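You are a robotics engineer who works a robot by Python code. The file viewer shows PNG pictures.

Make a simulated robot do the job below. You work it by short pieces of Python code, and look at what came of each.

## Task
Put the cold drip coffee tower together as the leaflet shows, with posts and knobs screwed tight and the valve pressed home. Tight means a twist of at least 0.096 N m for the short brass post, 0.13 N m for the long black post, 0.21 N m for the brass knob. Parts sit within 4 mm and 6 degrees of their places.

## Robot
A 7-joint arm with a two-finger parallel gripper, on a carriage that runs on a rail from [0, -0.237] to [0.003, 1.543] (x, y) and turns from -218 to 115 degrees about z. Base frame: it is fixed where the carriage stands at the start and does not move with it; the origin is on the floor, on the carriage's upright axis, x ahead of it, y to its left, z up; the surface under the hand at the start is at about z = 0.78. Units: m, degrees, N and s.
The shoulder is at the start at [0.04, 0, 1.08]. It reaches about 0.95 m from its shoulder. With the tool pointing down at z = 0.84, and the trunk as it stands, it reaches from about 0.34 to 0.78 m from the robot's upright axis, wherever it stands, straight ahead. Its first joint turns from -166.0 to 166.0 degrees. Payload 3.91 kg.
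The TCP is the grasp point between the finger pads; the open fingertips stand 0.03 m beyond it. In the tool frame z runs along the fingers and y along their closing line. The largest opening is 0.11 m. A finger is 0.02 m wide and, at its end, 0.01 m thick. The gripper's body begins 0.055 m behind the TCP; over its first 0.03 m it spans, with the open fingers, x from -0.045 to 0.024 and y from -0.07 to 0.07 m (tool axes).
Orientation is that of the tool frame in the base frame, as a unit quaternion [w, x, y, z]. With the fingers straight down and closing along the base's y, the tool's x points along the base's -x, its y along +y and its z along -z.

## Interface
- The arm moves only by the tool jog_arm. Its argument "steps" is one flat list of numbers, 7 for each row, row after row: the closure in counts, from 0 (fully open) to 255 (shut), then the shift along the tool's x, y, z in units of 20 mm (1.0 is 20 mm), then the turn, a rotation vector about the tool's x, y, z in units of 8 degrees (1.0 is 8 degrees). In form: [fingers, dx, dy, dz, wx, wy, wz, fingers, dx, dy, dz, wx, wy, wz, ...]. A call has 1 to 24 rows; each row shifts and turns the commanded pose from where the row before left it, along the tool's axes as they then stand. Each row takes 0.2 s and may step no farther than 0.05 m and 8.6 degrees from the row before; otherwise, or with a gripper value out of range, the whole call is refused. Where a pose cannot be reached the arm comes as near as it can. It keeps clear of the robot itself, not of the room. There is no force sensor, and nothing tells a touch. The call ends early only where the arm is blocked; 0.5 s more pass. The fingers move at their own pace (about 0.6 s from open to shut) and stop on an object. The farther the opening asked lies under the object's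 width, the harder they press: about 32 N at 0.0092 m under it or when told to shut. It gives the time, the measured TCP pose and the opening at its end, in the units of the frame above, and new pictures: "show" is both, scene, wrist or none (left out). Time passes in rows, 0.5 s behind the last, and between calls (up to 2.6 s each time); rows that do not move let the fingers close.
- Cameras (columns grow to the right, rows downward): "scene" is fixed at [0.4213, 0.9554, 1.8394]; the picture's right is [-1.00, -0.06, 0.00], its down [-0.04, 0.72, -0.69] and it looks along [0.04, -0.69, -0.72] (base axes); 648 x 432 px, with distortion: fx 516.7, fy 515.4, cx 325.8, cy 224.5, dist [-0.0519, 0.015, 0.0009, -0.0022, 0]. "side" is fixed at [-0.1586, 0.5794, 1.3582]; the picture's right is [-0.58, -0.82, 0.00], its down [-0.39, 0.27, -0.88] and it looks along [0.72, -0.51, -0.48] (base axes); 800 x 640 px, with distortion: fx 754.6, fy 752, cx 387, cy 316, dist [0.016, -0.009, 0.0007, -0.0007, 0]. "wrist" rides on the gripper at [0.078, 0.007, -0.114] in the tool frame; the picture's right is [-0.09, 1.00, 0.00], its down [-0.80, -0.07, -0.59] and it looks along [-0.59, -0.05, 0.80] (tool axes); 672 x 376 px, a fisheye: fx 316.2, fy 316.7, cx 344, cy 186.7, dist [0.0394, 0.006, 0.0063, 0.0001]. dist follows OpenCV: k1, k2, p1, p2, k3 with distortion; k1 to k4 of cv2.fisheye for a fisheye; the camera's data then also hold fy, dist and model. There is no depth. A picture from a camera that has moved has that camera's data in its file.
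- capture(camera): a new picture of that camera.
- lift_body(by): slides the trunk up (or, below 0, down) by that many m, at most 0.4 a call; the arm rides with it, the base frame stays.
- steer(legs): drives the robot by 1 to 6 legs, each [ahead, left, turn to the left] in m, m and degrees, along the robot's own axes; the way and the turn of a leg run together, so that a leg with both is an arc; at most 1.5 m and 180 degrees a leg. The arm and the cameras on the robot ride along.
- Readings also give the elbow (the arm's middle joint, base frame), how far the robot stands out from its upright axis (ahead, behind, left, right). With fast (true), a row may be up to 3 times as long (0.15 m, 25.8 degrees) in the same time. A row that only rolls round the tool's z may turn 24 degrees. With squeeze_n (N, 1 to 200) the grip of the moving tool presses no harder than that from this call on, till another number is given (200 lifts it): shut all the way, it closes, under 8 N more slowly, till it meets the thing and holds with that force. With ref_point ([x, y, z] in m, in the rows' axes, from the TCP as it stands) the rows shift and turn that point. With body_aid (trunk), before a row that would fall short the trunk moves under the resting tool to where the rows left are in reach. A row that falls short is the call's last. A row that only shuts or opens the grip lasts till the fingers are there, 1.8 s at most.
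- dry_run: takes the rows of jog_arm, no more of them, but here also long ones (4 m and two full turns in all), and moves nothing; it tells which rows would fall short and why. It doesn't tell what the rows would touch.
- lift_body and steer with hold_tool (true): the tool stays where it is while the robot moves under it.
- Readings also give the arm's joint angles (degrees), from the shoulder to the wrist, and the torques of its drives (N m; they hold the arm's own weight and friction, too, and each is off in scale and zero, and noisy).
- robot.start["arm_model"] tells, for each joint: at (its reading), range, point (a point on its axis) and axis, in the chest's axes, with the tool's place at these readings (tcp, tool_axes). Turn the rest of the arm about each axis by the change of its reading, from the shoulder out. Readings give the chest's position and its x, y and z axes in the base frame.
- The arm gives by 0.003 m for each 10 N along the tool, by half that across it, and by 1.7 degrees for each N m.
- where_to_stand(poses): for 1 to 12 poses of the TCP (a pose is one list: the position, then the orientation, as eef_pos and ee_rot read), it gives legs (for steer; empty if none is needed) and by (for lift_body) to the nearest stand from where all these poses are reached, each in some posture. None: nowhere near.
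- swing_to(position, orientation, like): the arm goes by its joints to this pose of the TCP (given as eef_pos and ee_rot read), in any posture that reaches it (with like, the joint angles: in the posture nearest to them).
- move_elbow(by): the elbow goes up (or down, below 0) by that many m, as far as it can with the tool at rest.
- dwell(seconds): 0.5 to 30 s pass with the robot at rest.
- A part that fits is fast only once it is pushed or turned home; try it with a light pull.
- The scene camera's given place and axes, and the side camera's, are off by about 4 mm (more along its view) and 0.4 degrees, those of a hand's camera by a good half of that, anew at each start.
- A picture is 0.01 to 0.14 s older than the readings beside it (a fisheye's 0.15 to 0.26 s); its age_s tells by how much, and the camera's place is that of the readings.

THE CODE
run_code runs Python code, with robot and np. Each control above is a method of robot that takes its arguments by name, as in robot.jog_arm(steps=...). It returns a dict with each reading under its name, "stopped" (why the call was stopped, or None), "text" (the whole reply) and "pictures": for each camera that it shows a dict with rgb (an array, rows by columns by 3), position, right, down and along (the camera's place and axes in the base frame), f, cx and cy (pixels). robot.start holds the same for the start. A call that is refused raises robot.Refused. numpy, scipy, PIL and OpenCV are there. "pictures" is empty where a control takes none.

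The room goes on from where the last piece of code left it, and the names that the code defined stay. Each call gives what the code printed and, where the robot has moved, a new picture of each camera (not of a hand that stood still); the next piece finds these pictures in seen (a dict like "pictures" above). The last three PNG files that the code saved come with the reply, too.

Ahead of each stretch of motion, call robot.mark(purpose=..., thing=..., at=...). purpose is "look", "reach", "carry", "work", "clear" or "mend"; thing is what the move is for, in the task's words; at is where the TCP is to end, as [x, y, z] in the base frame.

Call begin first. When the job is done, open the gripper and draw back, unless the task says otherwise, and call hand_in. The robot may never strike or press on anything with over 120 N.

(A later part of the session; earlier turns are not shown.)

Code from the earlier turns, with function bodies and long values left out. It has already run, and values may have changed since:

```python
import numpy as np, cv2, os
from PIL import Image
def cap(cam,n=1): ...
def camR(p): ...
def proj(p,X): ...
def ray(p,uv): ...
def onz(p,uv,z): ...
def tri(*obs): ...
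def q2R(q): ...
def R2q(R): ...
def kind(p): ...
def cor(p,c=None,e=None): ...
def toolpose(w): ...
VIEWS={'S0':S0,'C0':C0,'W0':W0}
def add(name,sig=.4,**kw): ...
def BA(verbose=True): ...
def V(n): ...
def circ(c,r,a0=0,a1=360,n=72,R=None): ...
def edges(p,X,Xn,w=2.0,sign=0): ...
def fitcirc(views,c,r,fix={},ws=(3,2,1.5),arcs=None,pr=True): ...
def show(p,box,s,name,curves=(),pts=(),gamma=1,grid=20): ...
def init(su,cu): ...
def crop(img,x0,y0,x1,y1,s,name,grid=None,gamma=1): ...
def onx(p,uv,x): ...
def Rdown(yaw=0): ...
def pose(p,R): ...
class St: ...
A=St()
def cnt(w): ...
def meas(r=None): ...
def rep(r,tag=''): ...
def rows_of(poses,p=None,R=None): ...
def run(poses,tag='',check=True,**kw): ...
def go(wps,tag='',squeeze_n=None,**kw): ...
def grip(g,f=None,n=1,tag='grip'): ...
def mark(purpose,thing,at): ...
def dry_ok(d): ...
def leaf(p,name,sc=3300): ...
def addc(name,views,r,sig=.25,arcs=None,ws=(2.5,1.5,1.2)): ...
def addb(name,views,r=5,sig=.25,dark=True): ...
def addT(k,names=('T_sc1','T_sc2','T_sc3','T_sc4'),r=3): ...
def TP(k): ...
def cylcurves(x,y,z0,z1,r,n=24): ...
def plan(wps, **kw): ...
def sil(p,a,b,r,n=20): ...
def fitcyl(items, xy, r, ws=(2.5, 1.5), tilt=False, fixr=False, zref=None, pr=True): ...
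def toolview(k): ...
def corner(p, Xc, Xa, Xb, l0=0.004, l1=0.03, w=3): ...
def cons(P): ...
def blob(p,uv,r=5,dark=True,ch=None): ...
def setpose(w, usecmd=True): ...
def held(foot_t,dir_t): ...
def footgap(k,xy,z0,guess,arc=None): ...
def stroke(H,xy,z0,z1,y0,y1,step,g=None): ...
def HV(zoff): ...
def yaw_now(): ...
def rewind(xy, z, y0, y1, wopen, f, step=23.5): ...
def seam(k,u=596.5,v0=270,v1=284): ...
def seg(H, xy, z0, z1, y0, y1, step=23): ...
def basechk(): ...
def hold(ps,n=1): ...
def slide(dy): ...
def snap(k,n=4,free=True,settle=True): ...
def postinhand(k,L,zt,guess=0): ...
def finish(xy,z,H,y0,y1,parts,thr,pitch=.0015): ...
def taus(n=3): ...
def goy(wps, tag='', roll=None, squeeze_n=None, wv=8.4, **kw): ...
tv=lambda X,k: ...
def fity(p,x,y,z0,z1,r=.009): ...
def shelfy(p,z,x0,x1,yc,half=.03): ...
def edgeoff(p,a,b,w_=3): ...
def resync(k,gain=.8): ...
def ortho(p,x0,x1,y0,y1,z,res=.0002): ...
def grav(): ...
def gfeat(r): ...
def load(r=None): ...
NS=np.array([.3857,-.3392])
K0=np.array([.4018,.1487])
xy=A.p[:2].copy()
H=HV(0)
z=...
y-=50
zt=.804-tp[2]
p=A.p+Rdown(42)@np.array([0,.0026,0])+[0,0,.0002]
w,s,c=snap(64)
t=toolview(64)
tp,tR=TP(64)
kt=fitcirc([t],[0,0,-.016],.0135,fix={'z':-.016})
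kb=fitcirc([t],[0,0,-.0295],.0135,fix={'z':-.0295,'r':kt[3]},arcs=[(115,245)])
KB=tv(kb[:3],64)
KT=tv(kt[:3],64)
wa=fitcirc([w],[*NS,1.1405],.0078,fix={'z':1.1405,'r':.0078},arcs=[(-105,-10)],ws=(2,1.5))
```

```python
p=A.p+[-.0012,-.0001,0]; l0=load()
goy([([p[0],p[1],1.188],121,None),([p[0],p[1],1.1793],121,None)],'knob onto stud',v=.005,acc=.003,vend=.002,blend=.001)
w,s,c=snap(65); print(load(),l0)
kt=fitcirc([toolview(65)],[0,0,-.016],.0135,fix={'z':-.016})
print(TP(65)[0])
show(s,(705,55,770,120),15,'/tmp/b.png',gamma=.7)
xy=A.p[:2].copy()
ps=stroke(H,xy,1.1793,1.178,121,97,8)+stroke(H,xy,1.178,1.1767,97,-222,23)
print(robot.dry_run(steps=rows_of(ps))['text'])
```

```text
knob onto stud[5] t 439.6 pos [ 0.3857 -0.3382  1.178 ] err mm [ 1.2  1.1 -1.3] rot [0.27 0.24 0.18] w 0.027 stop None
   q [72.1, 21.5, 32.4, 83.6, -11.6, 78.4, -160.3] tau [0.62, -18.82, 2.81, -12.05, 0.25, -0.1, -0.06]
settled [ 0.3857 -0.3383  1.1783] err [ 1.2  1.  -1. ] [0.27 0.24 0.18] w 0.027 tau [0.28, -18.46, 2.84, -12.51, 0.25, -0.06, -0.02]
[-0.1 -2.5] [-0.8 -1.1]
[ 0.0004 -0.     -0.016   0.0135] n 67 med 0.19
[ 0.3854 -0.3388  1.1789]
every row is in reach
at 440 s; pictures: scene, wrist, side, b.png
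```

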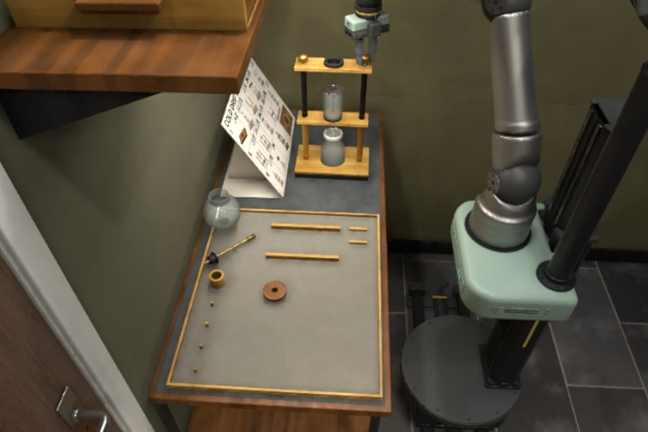

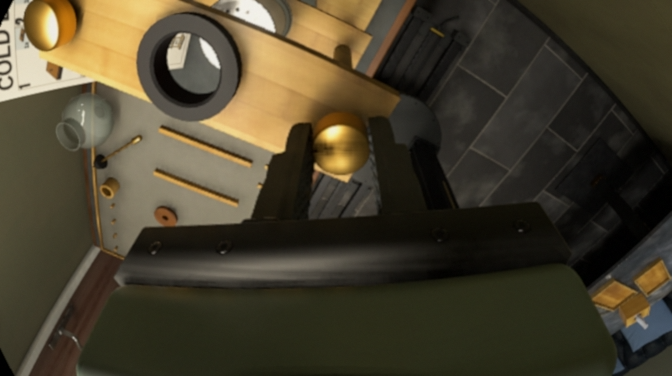

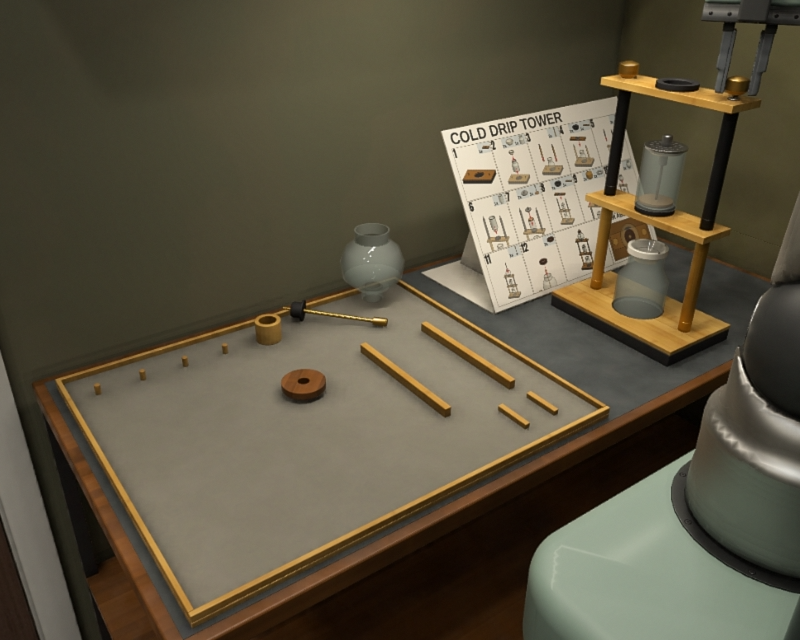

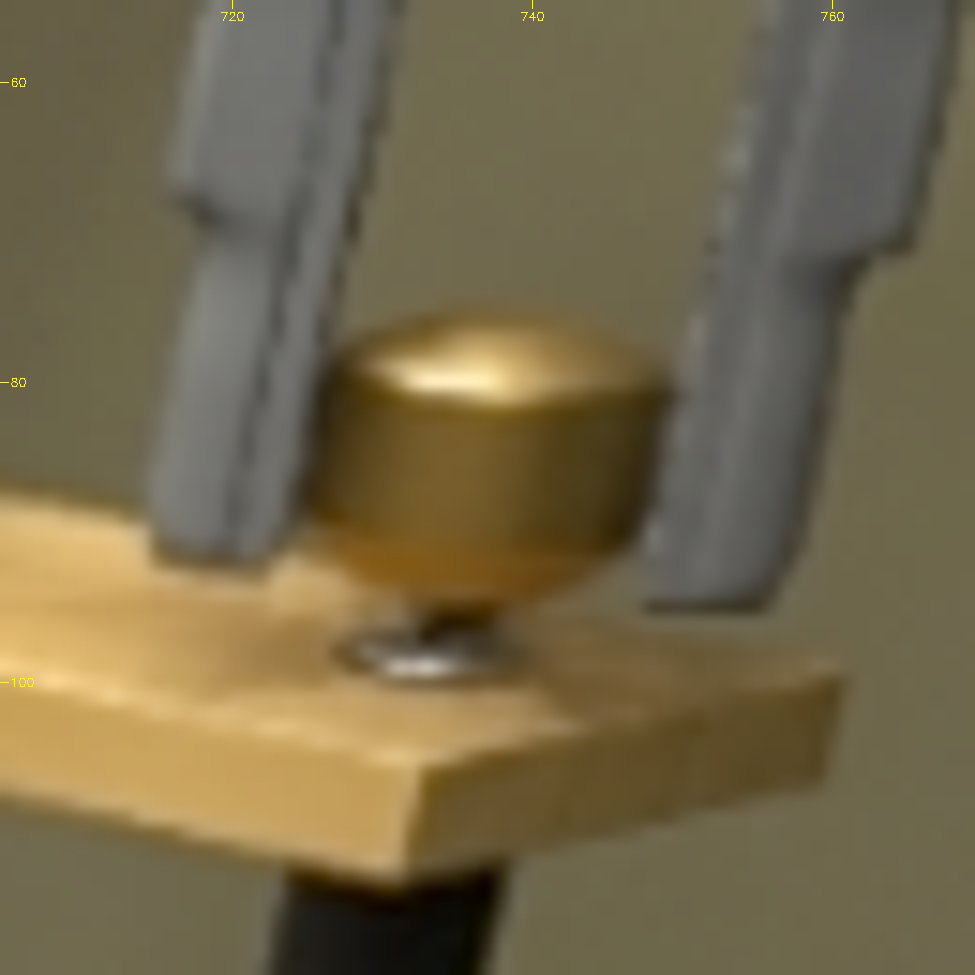

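```python
mark('work','brass knob',[*xy,1.1735])
run(ps,'screw'); A.yaw=-222; y=-222; TOT=343; print(load())
w,s,c=snap(66); print(load()); print(TP(66)[0])
kt=fitcirc([toolview(66)],[0,0,-.016],.0135,fix={'z':-.016})
show(s,(705,55,770,120),15,'/tmp/b.png',gamma=.7); basechk()
```

```text
screw[17] t 444.0 pos [ 0.3844 -0.3381  1.1777] err mm [-0.1  1.2  1. ] rot [ 0.08  0.21 -0.2 ] w 0.0271 stop None
   q [31.3, 20.3, -22.8, 83.9, 7.8, 77.6, 167.6] tau [-0.21, -17.92, 0.3, -13.03, 0.45, -0.22, -0.06]
[ 1.2 -3.3]
settled [ 0.3844 -0.3381  1.1777] err [-0.1  1.2  1. ] [ 0.08  0.21 -0.2 ] w 0.0271 tau [-0.23, -18.25, 0.24, -12.94, 0.53, -0.29, -0.04]
[ 0.5 -3.1]
[ 0.3848 -0.3392  1.177 ]
[ 0.0004 -0.     -0.016   0.0135] n 67 med 0.26
   base corners [ 0.69 -0.49] [ 0.11 -0.41]
at 444 s; pictures: scene, wrist, side, b.png
```

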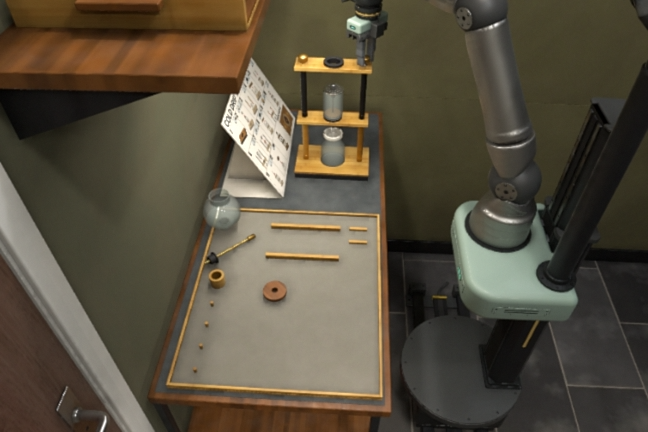

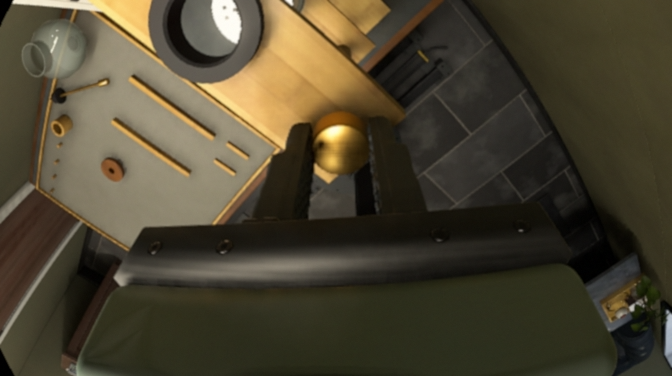

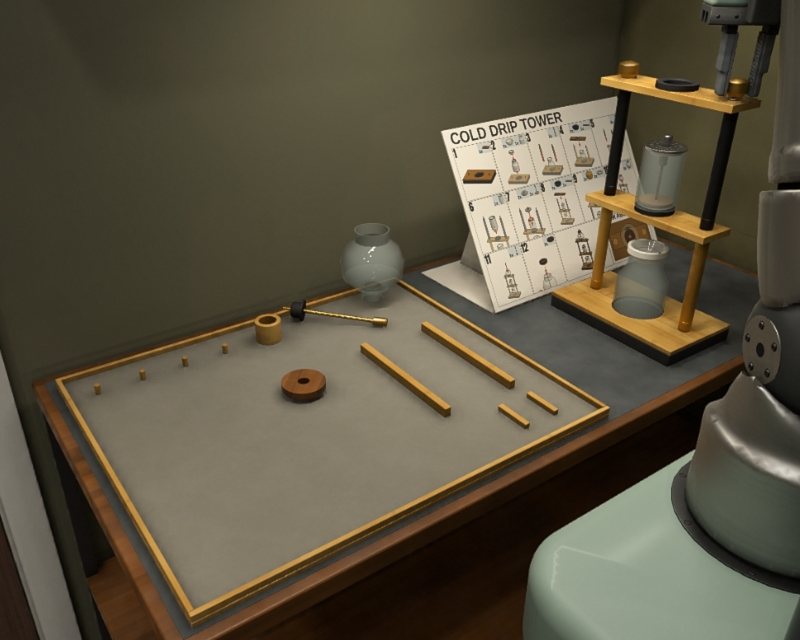

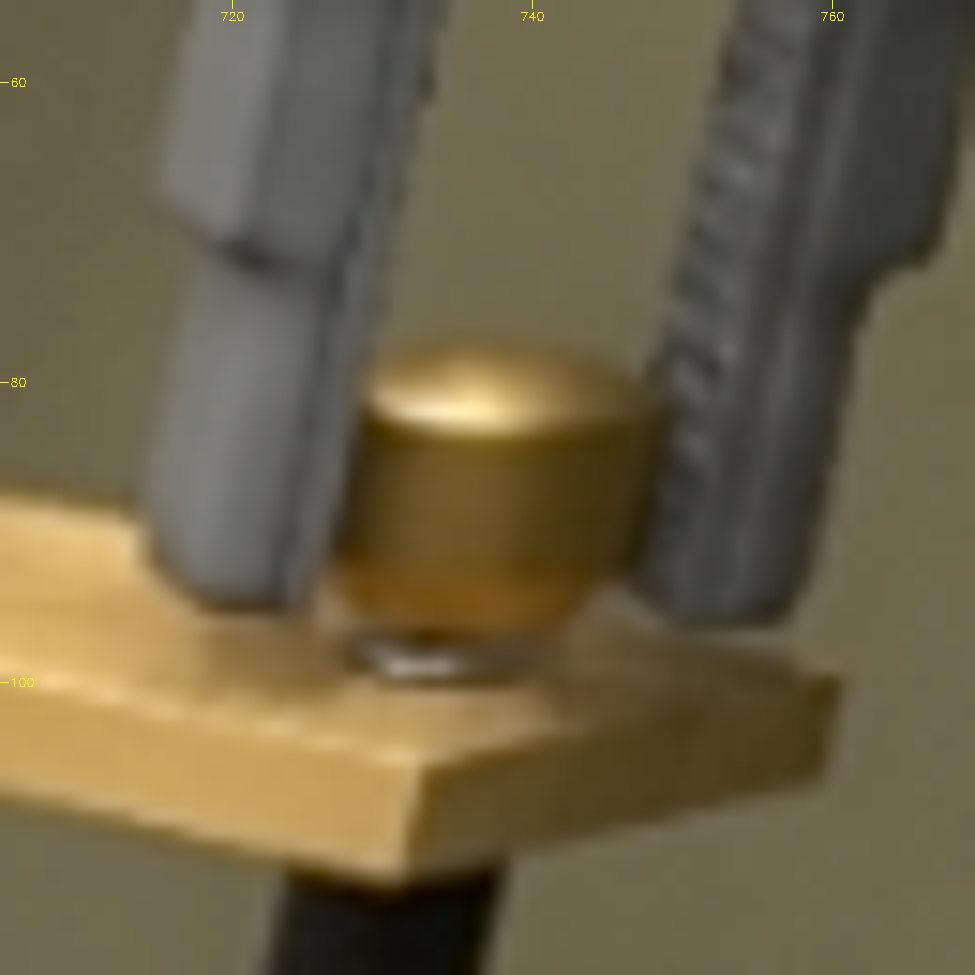

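```python
z=1.1768
for i in range(2):
    rewind(xy,z,y,125,.04,22); print(load())
    r=run(stroke(H,xy,z,z-.0014,125,-222,23.2),'screw'); z-=.0014; y=-222; TOT+=347; A.yaw=y; print(load(),TOT)
w,s,c=snap(67); print(load()); print(TP(67)[0])
kt=fitcirc([toolview(67)],[0,0,-.016],.0135,fix={'z':-.016})
show(s,(705,55,770,120),15,'/tmp/b.png',gamma=.7); basechk()
```

```text
rewind[18] t 449.5 pos [ 0.3856 -0.3384  1.1752] err mm [ 1.1  0.9 -1.6] rot [-0.1   0.05 -0.03] w 0.027 stop None
   q [72.9, 21.6, 33.4, 84.1, -12.1, 77.9, -163.7] tau [0.64, -17.89, 2.68, -11.59, 0.2, 0.09, -0.02]
[ 1.3 -0.4]
screw[15] t 453.1 pos [ 0.3862 -0.3382  1.1749] err mm [ 1.7  1.1 -0.5] rot [ 0.08  0.21 -0.45] w 0.027 stop None
   q [31.0, 20.3, -23.2, 84.2, 8.0, 77.2, 167.7] tau [0.03, -18.42, -0.05, -11.9, 0.41, 0.01, 0.02]
[ 0.3 -0.3] 690
rewind[18] t 458.1 pos [ 0.3865 -0.3386  1.1744] err mm [ 2.   0.7 -1. ] rot [ 0.1  -0.05 -0.03] w 0.0273 stop None
   q [72.9, 21.7, 33.3, 84.2, -12.0, 77.6, -163.8] tau [0.45, -18.02, 2.71, -11.41, 0.23, 0.09, -0.01]
[0.6 0.4]
screw[15] t 461.5 pos [ 0.3851 -0.3385  1.1736] err mm [ 0.6  0.8 -0.4] rot [ 0.11 -0.04 -0.09] w 0.0273 stop None
   q [30.9, 20.4, -23.5, 84.5, 8.3, 76.8, 167.1] tau [0.88, -18.17, -0.1, -12.16, 0.23, 0.14, -0.05]
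[ 1.2 -1.4] 1037
settled [ 0.3851 -0.3386  1.1736] err [ 0.6  0.7 -0.4] [ 0.11 -0.04 -0.05] w 0.0273 tau [0.52, -18.5, -0.16, -11.87, 0.2, 0.1, -0.08]
[ 0.6 -0.6]
[ 0.3852 -0.3394  1.1737]
[ 0.0024  0.     -0.016   0.0135] n 57 med 0.2
   base corners [ 0.69 -0.46] [ 0.09 -0.42]
at 462 s; pictures: scene, wrist, side, b.png
```

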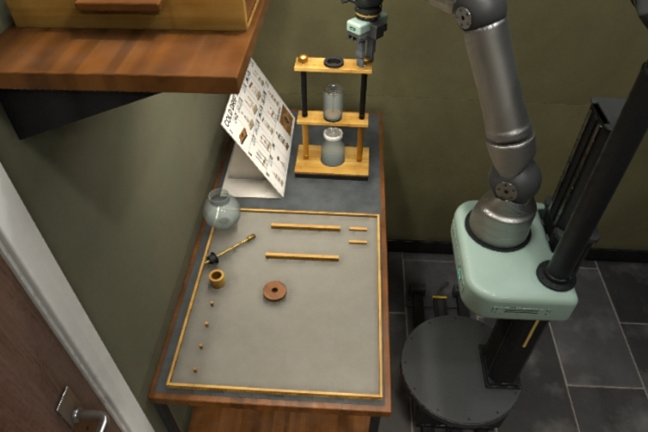

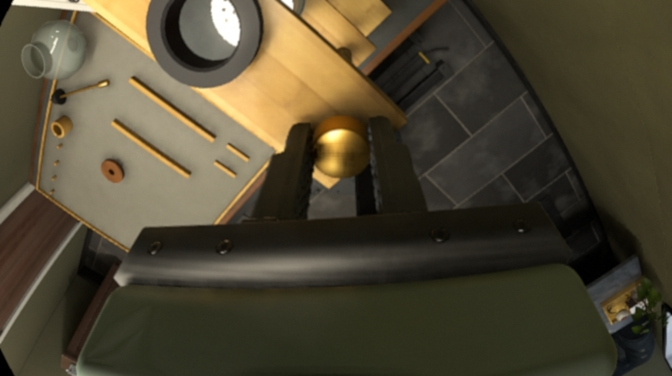

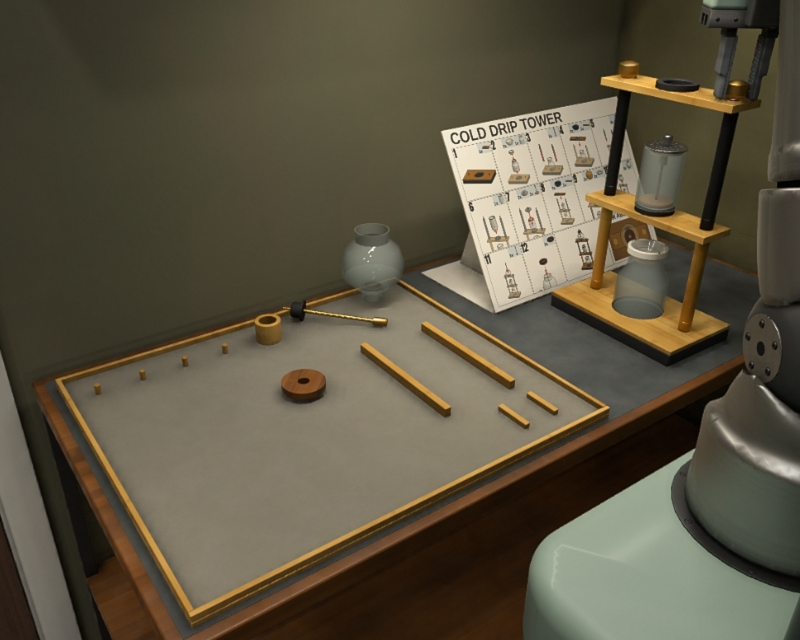

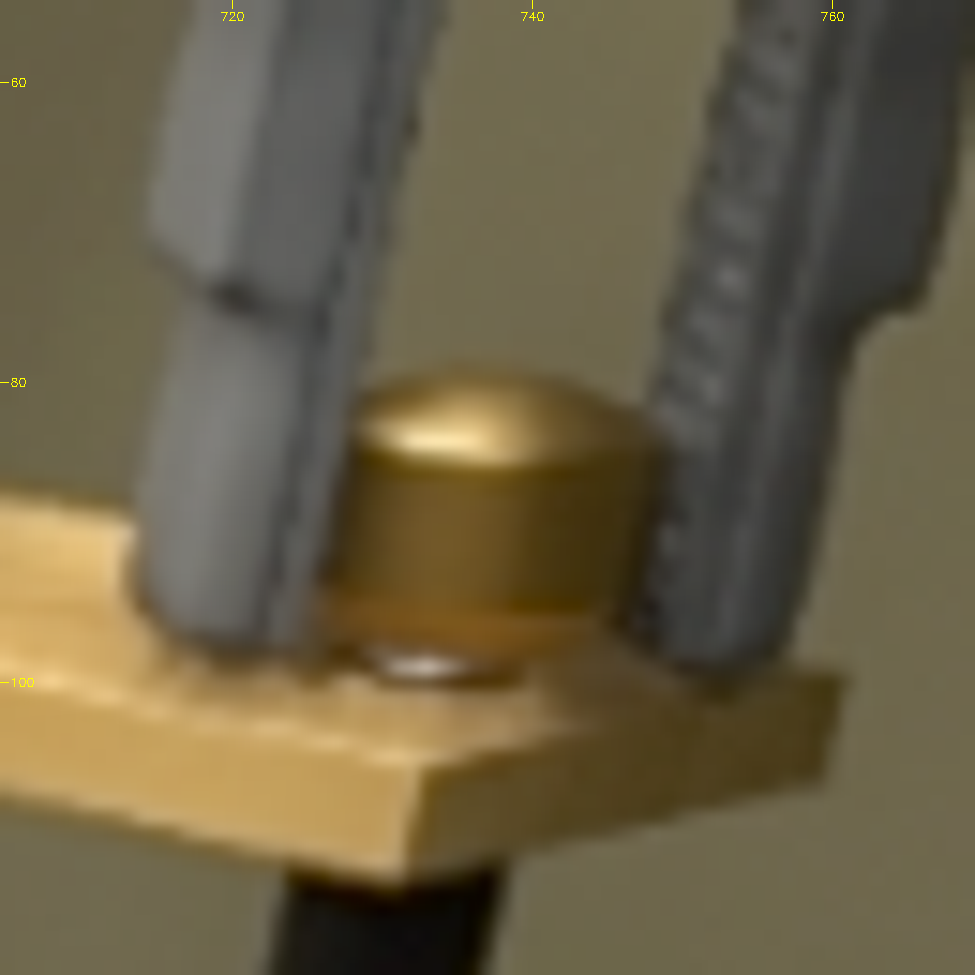

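```python
z=1.1746
rewind(xy,z,y,125,.04,200); print(load())
r=run(seg(H,xy,z,z-.0014,125,-222),'screw'); z-=.0014; y=-222; TOT+=347; A.yaw=y; print(load(),TOT)
if r['joint torques'][6]<.1:
    rewind(xy,z,y,85,.04,200); y=85
    ok,y2,z=finish(xy,z,H,y,-222,[100,60,60,60],.12); TOT+=y-y2; y=y2; A.yaw=y
    print(ok,y,TOT,load())
basechk()
```

```text
rewind[18] t 466.5 pos [ 0.385  -0.338   1.1737] err mm [ 0.5  1.3 -0.9] rot [-0.31 -0.1  -0.28] w 0.0267 stop None
   q [73.2, 21.6, 33.7, 84.7, -12.3, 77.1, -163.3] tau [0.65, -18.3, 2.77, -11.43, 0.29, 0.0, -0.01]
[ 0.2 -0. ]
screw[17] t 470.3 pos [ 0.3845 -0.3382  1.1718] err mm [ 0.   1.1 -1.4] rot [-0.11  0.04 -0.45] w 0.0267 stop None
   q [31.2, 20.2, -22.9, 84.8, 7.9, 76.5, 167.8] tau [-0.07, -16.49, -0.32, -10.04, 0.26, 0.16, 0.06]
[4.1 4.7] 1384
rewind[17] t 474.5 pos [ 0.385  -0.3384  1.1719] err mm [ 0.5  0.9 -1.3] rot [-0.16  0.01 -0.27] w 0.0267 stop None
   q [68.4, 20.8, 27.0, 84.7, -9.7, 76.7, -125.5] tau [0.39, -18.62, 2.36, -11.67, 0.26, -0.07, 0.02]
screw[6] t 476.0 pos [ 0.3861 -0.3382  1.1713] err mm [ 1.6  1.1 -1.5] rot [-0.1   0.13  0.07] w 0.0267 stop None
   q [54.9, 19.4, 8.8, 84.5, -3.2, 76.4, -30.9] tau [-0.02, -17.68, 1.15, -9.74, 0.44, 0.11, 0.22]
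   yaw -15 tau7 0.22
True -15 1484 [2.3 6.2]
   base corners [ 0.66 -0.47] [ 0.1  -0.42]
at 476 s; pictures: scene, wrist, side
```

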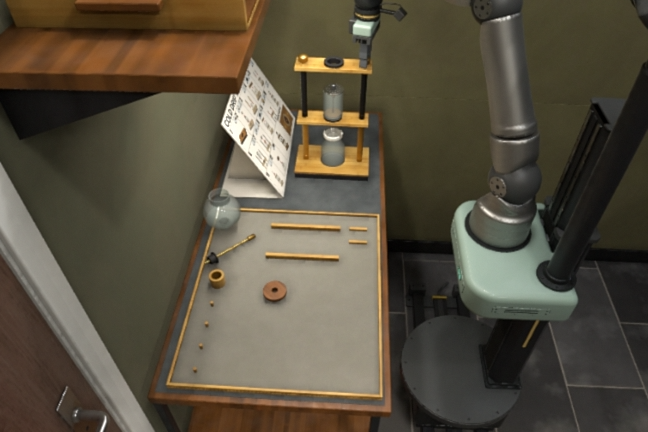

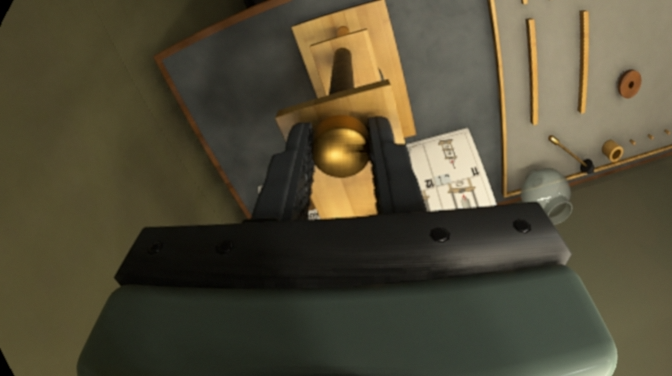

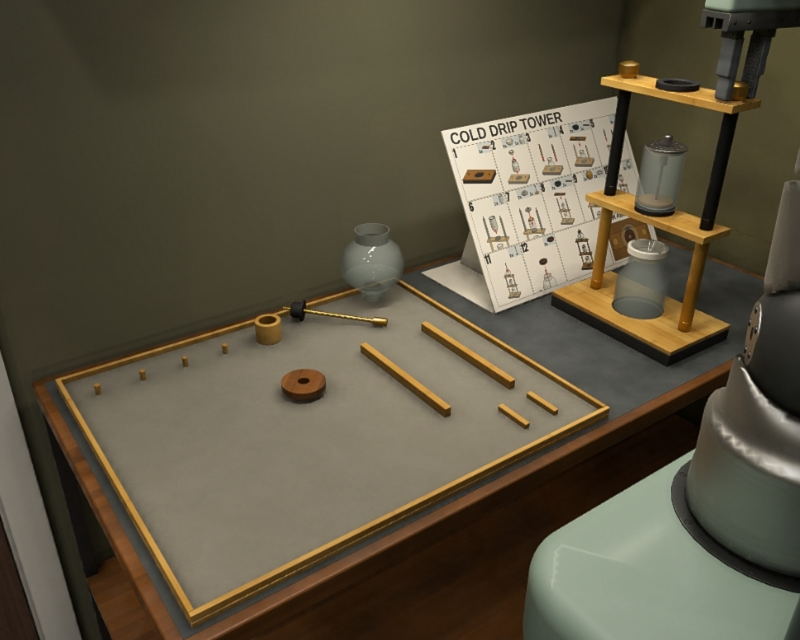

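```python
r=run(stroke(H,xy,z+.0004,z+.0008,y,y-50,7.2),'tighten'); y-=50; A.yaw=y; print(load())
basechk()
S8=cor(cap('side',10)); C8=cor(cap('scene',10))
G=np.array([.7627,-.0387])
cs=[circ([*G,.908],.026),circ([*G,.85],.048),circ([*G,.788],.017)]
show(S8,(325,210,420,315),9,'/tmp/a.png',curves=cs,gamma=.7)
show(C8,(190,175,255,240),14,'/tmp/b.png',curves=cs,gamma=.7)
L=[]
for k in range(0,68):
    v=VIEWS.get('W%d'%k)
    if v is None: continue
    w=V('W%d'%k); X=np.array([*G,.85]); uv=proj(w,X)[0]; d=X-w['position']
    if 25<uv[0]<650 and 10<uv[1]<330 and (uv[1]<190 or uv[0]<70 or uv[0]>600): L.append((k,np.round(uv).tolist(),round(np.linalg.norm(d),3),round(np.degrees(np.arctan2(-d[2],np.hypot(*d[:2]))))))
print(L)
```

```text
tighten[7] t 477.8 pos [ 0.3857 -0.338   1.1713] err mm [ 1.2  1.3 -2.3] rot [-0.04  0.16  0.07] w 0.0267 stop None
   q [50.3, 19.3, 2.7, 84.4, -1.1, 76.5, 17.3] tau [0.01, -19.32, 0.9, -11.28, 0.41, 0.14, 0.22]
[-0.7  1.9]
   base corners [ 0.65 -0.48] [ 0.06 -0.44]
[(2, [43.0, 214.0], np.float64(0.514), 26), (8, [38.0, 199.0], np.float64(0.406), 27), (11, [61.0, 220.0], np.float64(0.454), 28), (12, [61.0, 221.0], np.float64(0.453), 28), (14, [26.0, 178.0], np.float64(0.442), 28), (31, [66.0, 162.0], np.float64(0.358), 34), (32, [131.0, 126.0], np.float64(0.576), 46), (33, [109.0, 117.0], np.float64(0.547), 44), (35, [58.0, 74.0], np.float64(0.649), 41), (36, [51.0, 107.0], np.float64(0.627), 38), (38, [642.0, 79.0], np.float64(0.543), 39), (40, [602.0, 59.0], np.float64(0.602), 45), (42, [621.0, 67.0], np.float64(0.571), 42), (43, [633.0, 74.0], np.float64(0.552), 40), (49, [511.0, 187.0], np.float64(0.651), 44), (59, [152.0, 130.0], np.float64(0.608), 49), (60, [148.0, 133.0], np.float64(0.597), 48), (62, [108.0, 53.0], np.float64(0.574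), 49), (64, [92.0, 117.0], np.float64(0.679), 42), (65, [86.0, 120.0], np.float64(0.67), 41), (66, [57.0, 48.0], np.float64(0.654), 42), (67, [56.0, 49.0], np.float64(0.651), 42)]
at 478 s; pictures: scene, wrist, side, a.png, b.png
```

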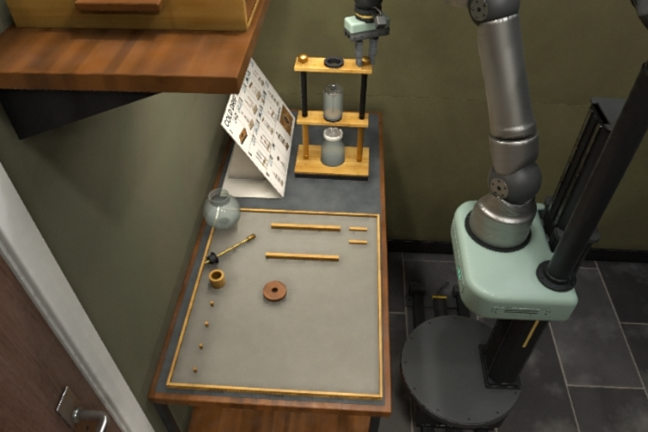

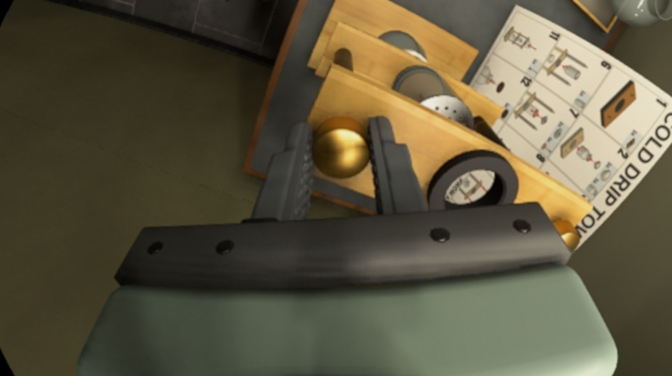

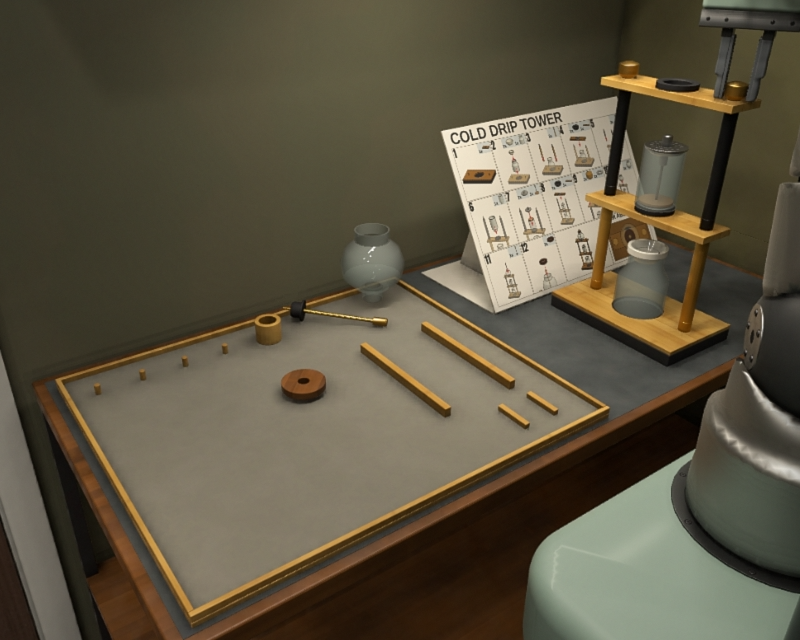

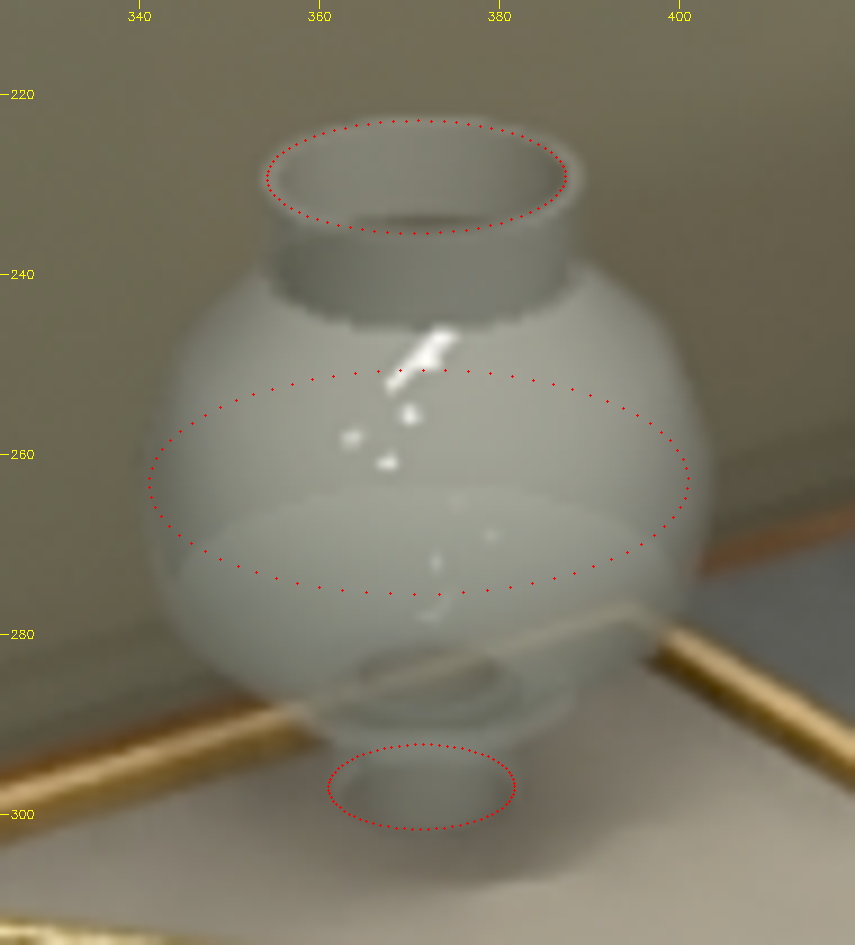

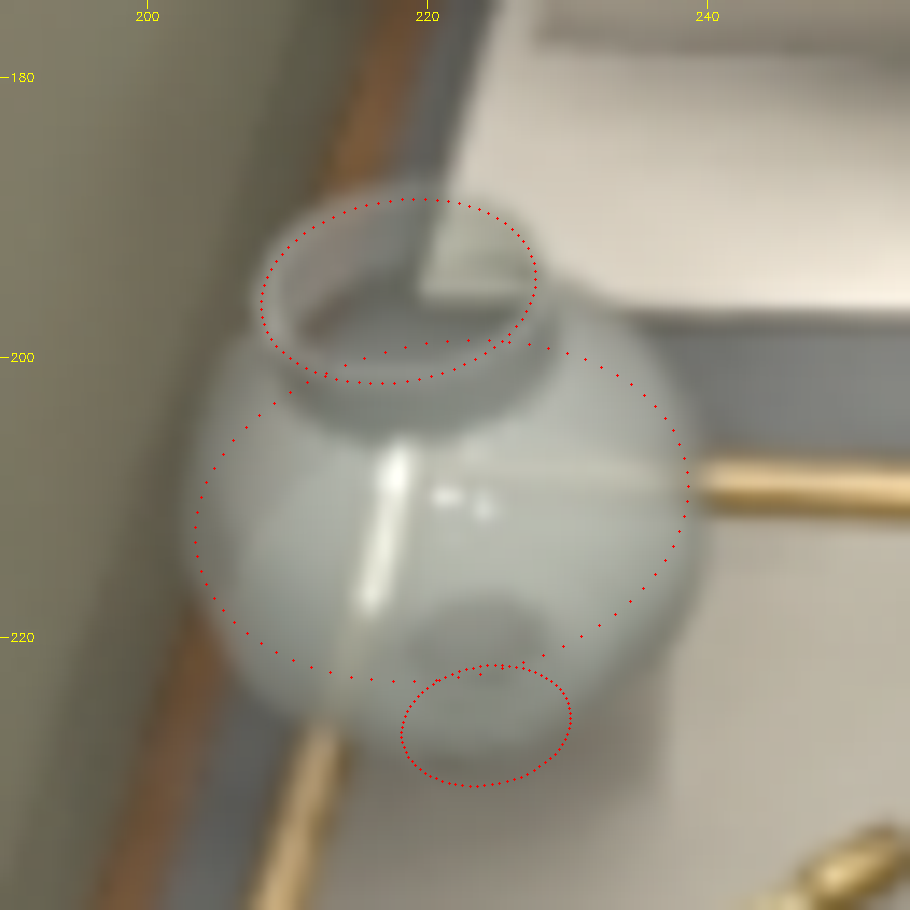

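```python
t7=[l[3]['joint torques'][6] for l in A.log if not any(a in l[0] for a in ('screw','tight'))]; print('tau7 zero',np.mean(t7),np.std(t7),len(t7))
print([(l[0],l[3]['width'],l[3]['joint torques'][6]) for l in A.log if 'tighten' in l[0]])
vs=[S8,C8,V('W42'),V('W43'),V('W64'),V('W59'),V('W38')]
rim=fitcirc([S8,C8],[.7622,-.0395,.908],.0278,ws=(1.5,1,1))
rim2=fitcirc([S8,V('W42'),V('W43'),V('W64'),V('W59'),V('W38')],rim[:3],rim[3],ws=(1.5,1,1))
nk=fitcyl([(S8,.892,.904),(C8,.894,.904)],rim[:2],.027)
bd=fitcyl([(S8,.846,.856),(C8,.846,.856),(V('W31'),.846,.856),(V('W42'),.846,.856),(V('W64'),.846,.856)],rim[:2],.05)
sp=fitcyl([(S8,.790,.798)],rim[:2],.0175,ws=(1.5,1))
ims=[]
for k in (31,42,64,63):
    w=V('W%d'%k); u=proj(w,[*G,.85])[0]; u=np.clip(u,[60,60],[612,316])
    ims.append(show(w,(u[0]-60,u[1]-60,u[0]+60,u[1]+60),4.5,None,gamma=.7,curves=[circ(rim2[:3],rim2[3],n=24),circ([*rim2[:2],.788],.0175,n=24)])[:530,:530])
Image.fromarray(np.vstack([np.hstack(ims[:2]),np.hstack(ims[2:])])).save('/tmp/a.png')
im=S8['rgb'].astype(float); q=dict(S8); q['rgb']=np.clip((im-55)*2.6,0,255).astype(np.uint8)
show(q,(345,270,400,312),18,'/tmp/b.png',curves=[circ([*rim2[:2],.788],.0175,n=36),circ([*rim2[:2],.804],.025,n=36)])
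w=V('W54'); ri=fitcirc([w,V('W66'),V('W65')],[.47,-.34,1.147],.0195,ws=(3,2,1.5)); ro=fitcirc([w,V('W66'),V('W65'),V('W57')],[.47,-.34,1.147],.028,ws=(2,1.5))
show(w,(120,0,260,120),8,'/tmp/c.png',gamma=.5,curves=[circ(ri[:3],ri[3],n=24),circ(ro[:3],ro[3],n=24)])
```

```text
tau7 zero -0.019770992366412214 0.029251884492173374 131
[('tighten[4]', 0.0176, 0.14), ('tighten[4]', 0.0176, 0.17), ('tighten[3]', 0.0177, 0.06), ('tighten[4]', 0.0175, 0.24), ('tighten[5]', 0.0175, 0.16), ('tighten[4]', 0.0175, 0.17), ('tighten[7]', 0.0175, 0.17), ('tighten[7]', 0.0267, 0.23), ('tighten[7]', 0.0267, 0.22)]
[ 0.7632 -0.04    0.9083  0.0275] n 128 med 0.22
[ 0.7627 -0.0384  0.9086  0.0265] n 328 med 0.29
cyl [ 0.7648 -0.0406  0.0257] [0. 0.] n 56 med 0.16
cyl [ 0.7636 -0.0401  0.0489] [0. 0.] n 141 med 0.28
cyl [ 0.6503 -0.2972  0.2947] [0. 0.] n 6 med 0.19
[ 0.4705 -0.3399  1.1488  0.0194] n 152 med 0.28
[ 0.4706 -0.3398  1.1477  0.0278] n 174 med 0.31
at 478 s; pictures: a.png, b.png, c.png
```

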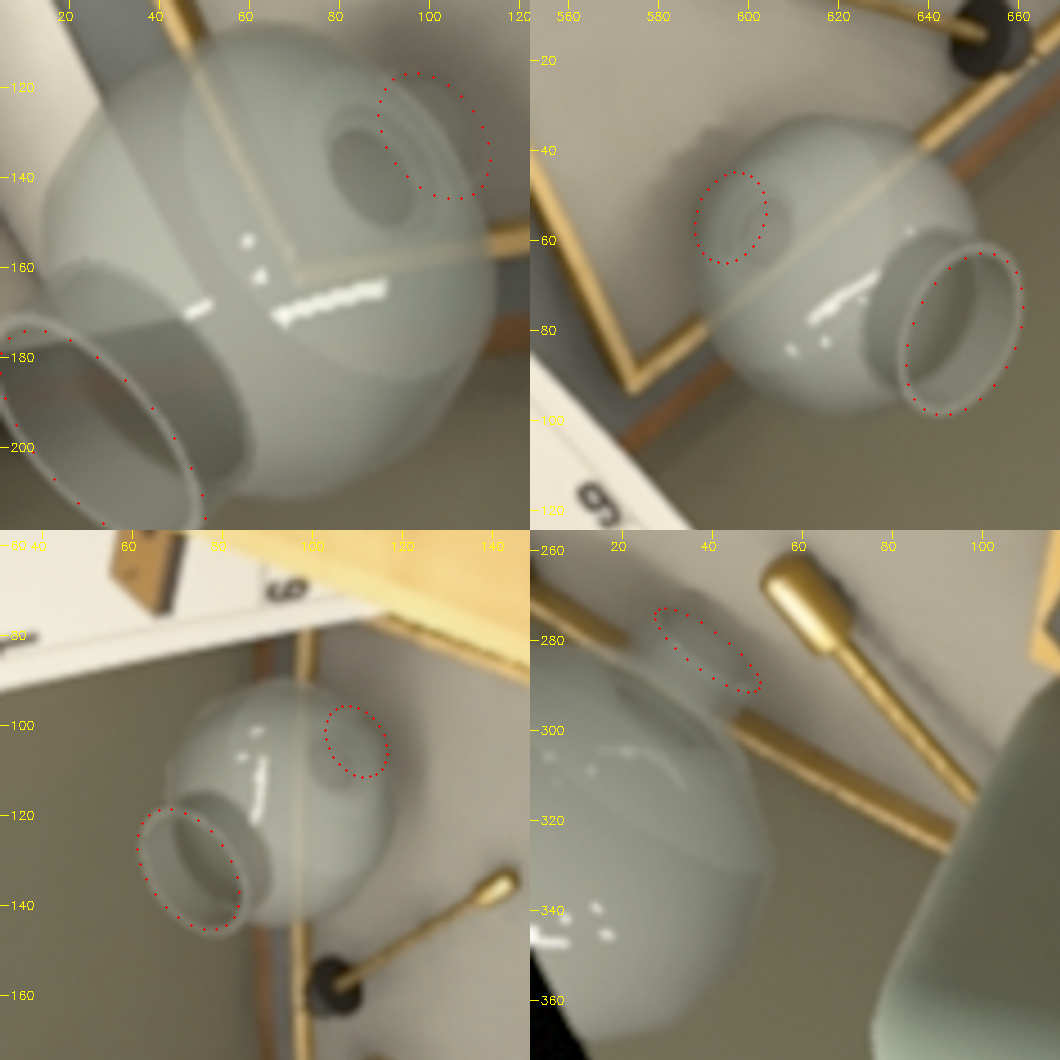

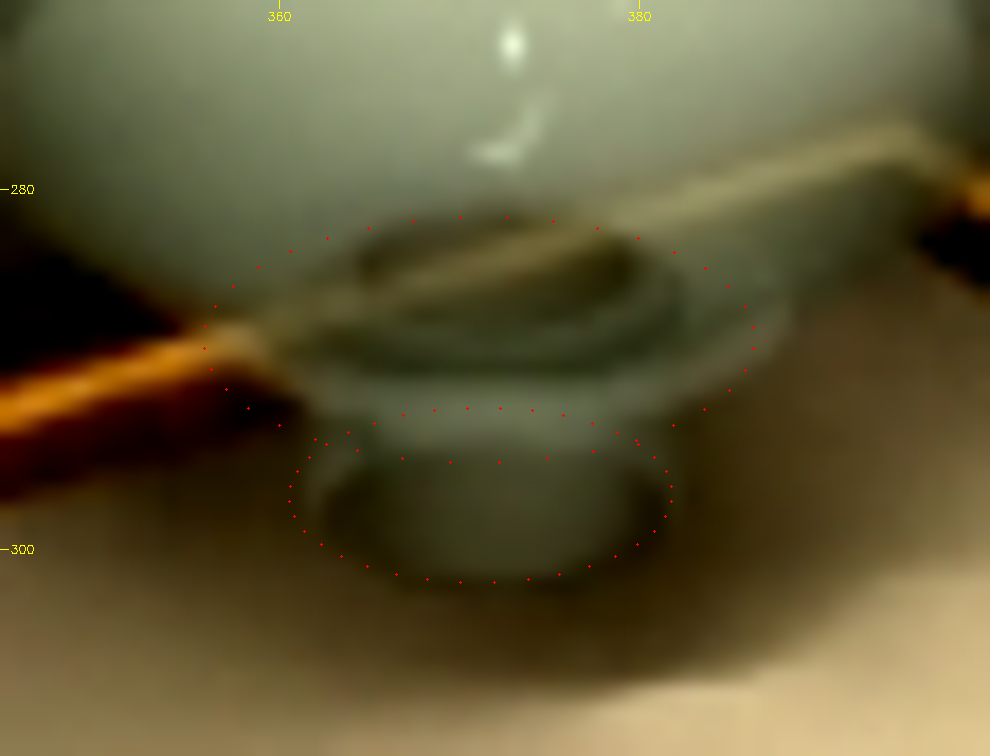

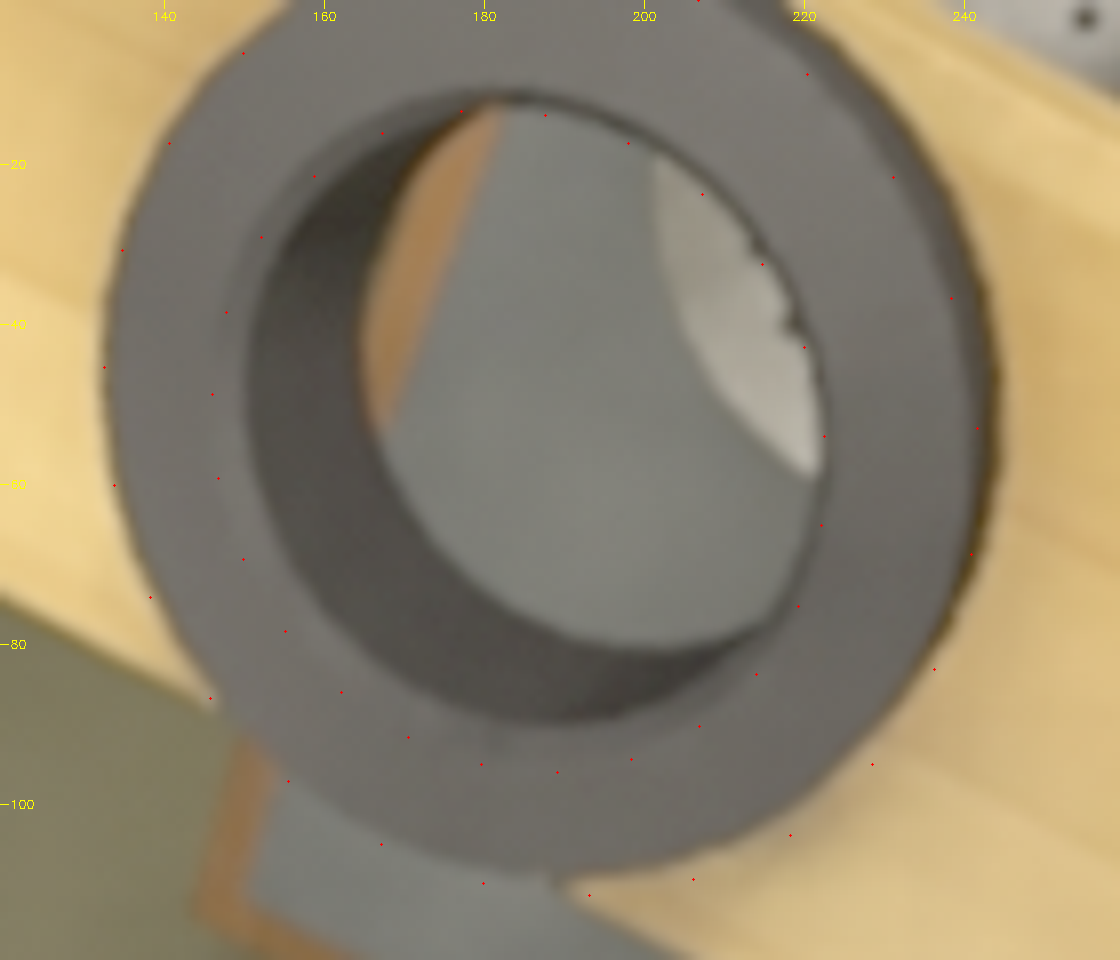

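```python
G=np.array([.7633,-.0397]); p=A.p.copy()
mark('clear','brass knob',[p[0],p[1],1.21])
grip(cnt(.044),200)
goy([([p[0],p[1],1.212],-65,None),([.42,-.275,1.208],-58,None)],'leave knob0',blend=.02,vend=.03)
mark('reach','globe',[*G,.9235])
goy([([.73,-.045,1.03],-10,cnt(.08)),([*G,.975],-6,None),([*G,.9245],-6,None)],'to globe',blend=.03,acc=.03,vend=.008)
w,s,c=snap(68); print(load())
t=toolview(68); tp,tR=TP(68); print(tp)
zt=.9085-tp[2]
gr=fitcirc([t],[0,0,zt],.0275,fix={'z':zt},ws=(4,2,1.5))
show(t,(220,20,460,230),4.5,'/tmp/a.png',curves=[circ(gr[:3],gr[3],n=36),circ([gr[0],gr[1],zt-.1],.0135,n=24)],gamma=.8)
show(s,(315,180,425,315),7,'/tmp/b.png',gamma=.7)
```

```text
grip[1] t 478.3 pos [ 0.3857 -0.338   1.1714] err mm [ 1.2  1.3 -2.2] rot [-0.04  0.16  0.07] w 0.0436 stop None
   q [50.3, 19.3, 2.7, 84.4, -1.1, 76.5, 17.4] tau [0.44, -18.78, 0.97, -11.75, 0.19, 0.13, 0.01]
leave knob0[5] t 479.8 pos [ 0.4215 -0.2734  1.2064] err mm [ 1.5  1.6 -1.6] rot [-0.24  0.27 -0.25] w 0.0436 stop None
   q [44.5, 15.6, 5.4, 84.1, -1.8, 80.4, 19.2] tau [0.99, -16.95, 1.09, -12.28, 0.28, 0.22, -0.05]
to globe[16] t 483.5 pos [ 0.7651 -0.0419  0.922 ] err mm [ 1.8 -2.2 -2.5] rot [ 0.11 -0.12 -0.07] w 0.0797 stop None
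   q [11.4, 71.1, 16.3, 32.3, -15.7, 77.6, 3.5] tau [0.62, -32.06, 2.18, -10.93, 0.19, 0.05, -0.01]
settled [ 0.7652 -0.0419  0.922 ] err [ 1.9 -2.2 -2.5] [ 0.11 -0.12 -0.07] w 0.0797 tau [0.55, -31.9, 2.15, -11.43, 0.2, 0.15, -0.02]
[ 0.4 -0.9]
[ 0.7649 -0.0406  0.9228]
[-0.0029  0.0008 -0.0143  0.027 ] n 59 med 0.44
at 484 s; pictures: scene, wrist, side, a.png, b.png
```

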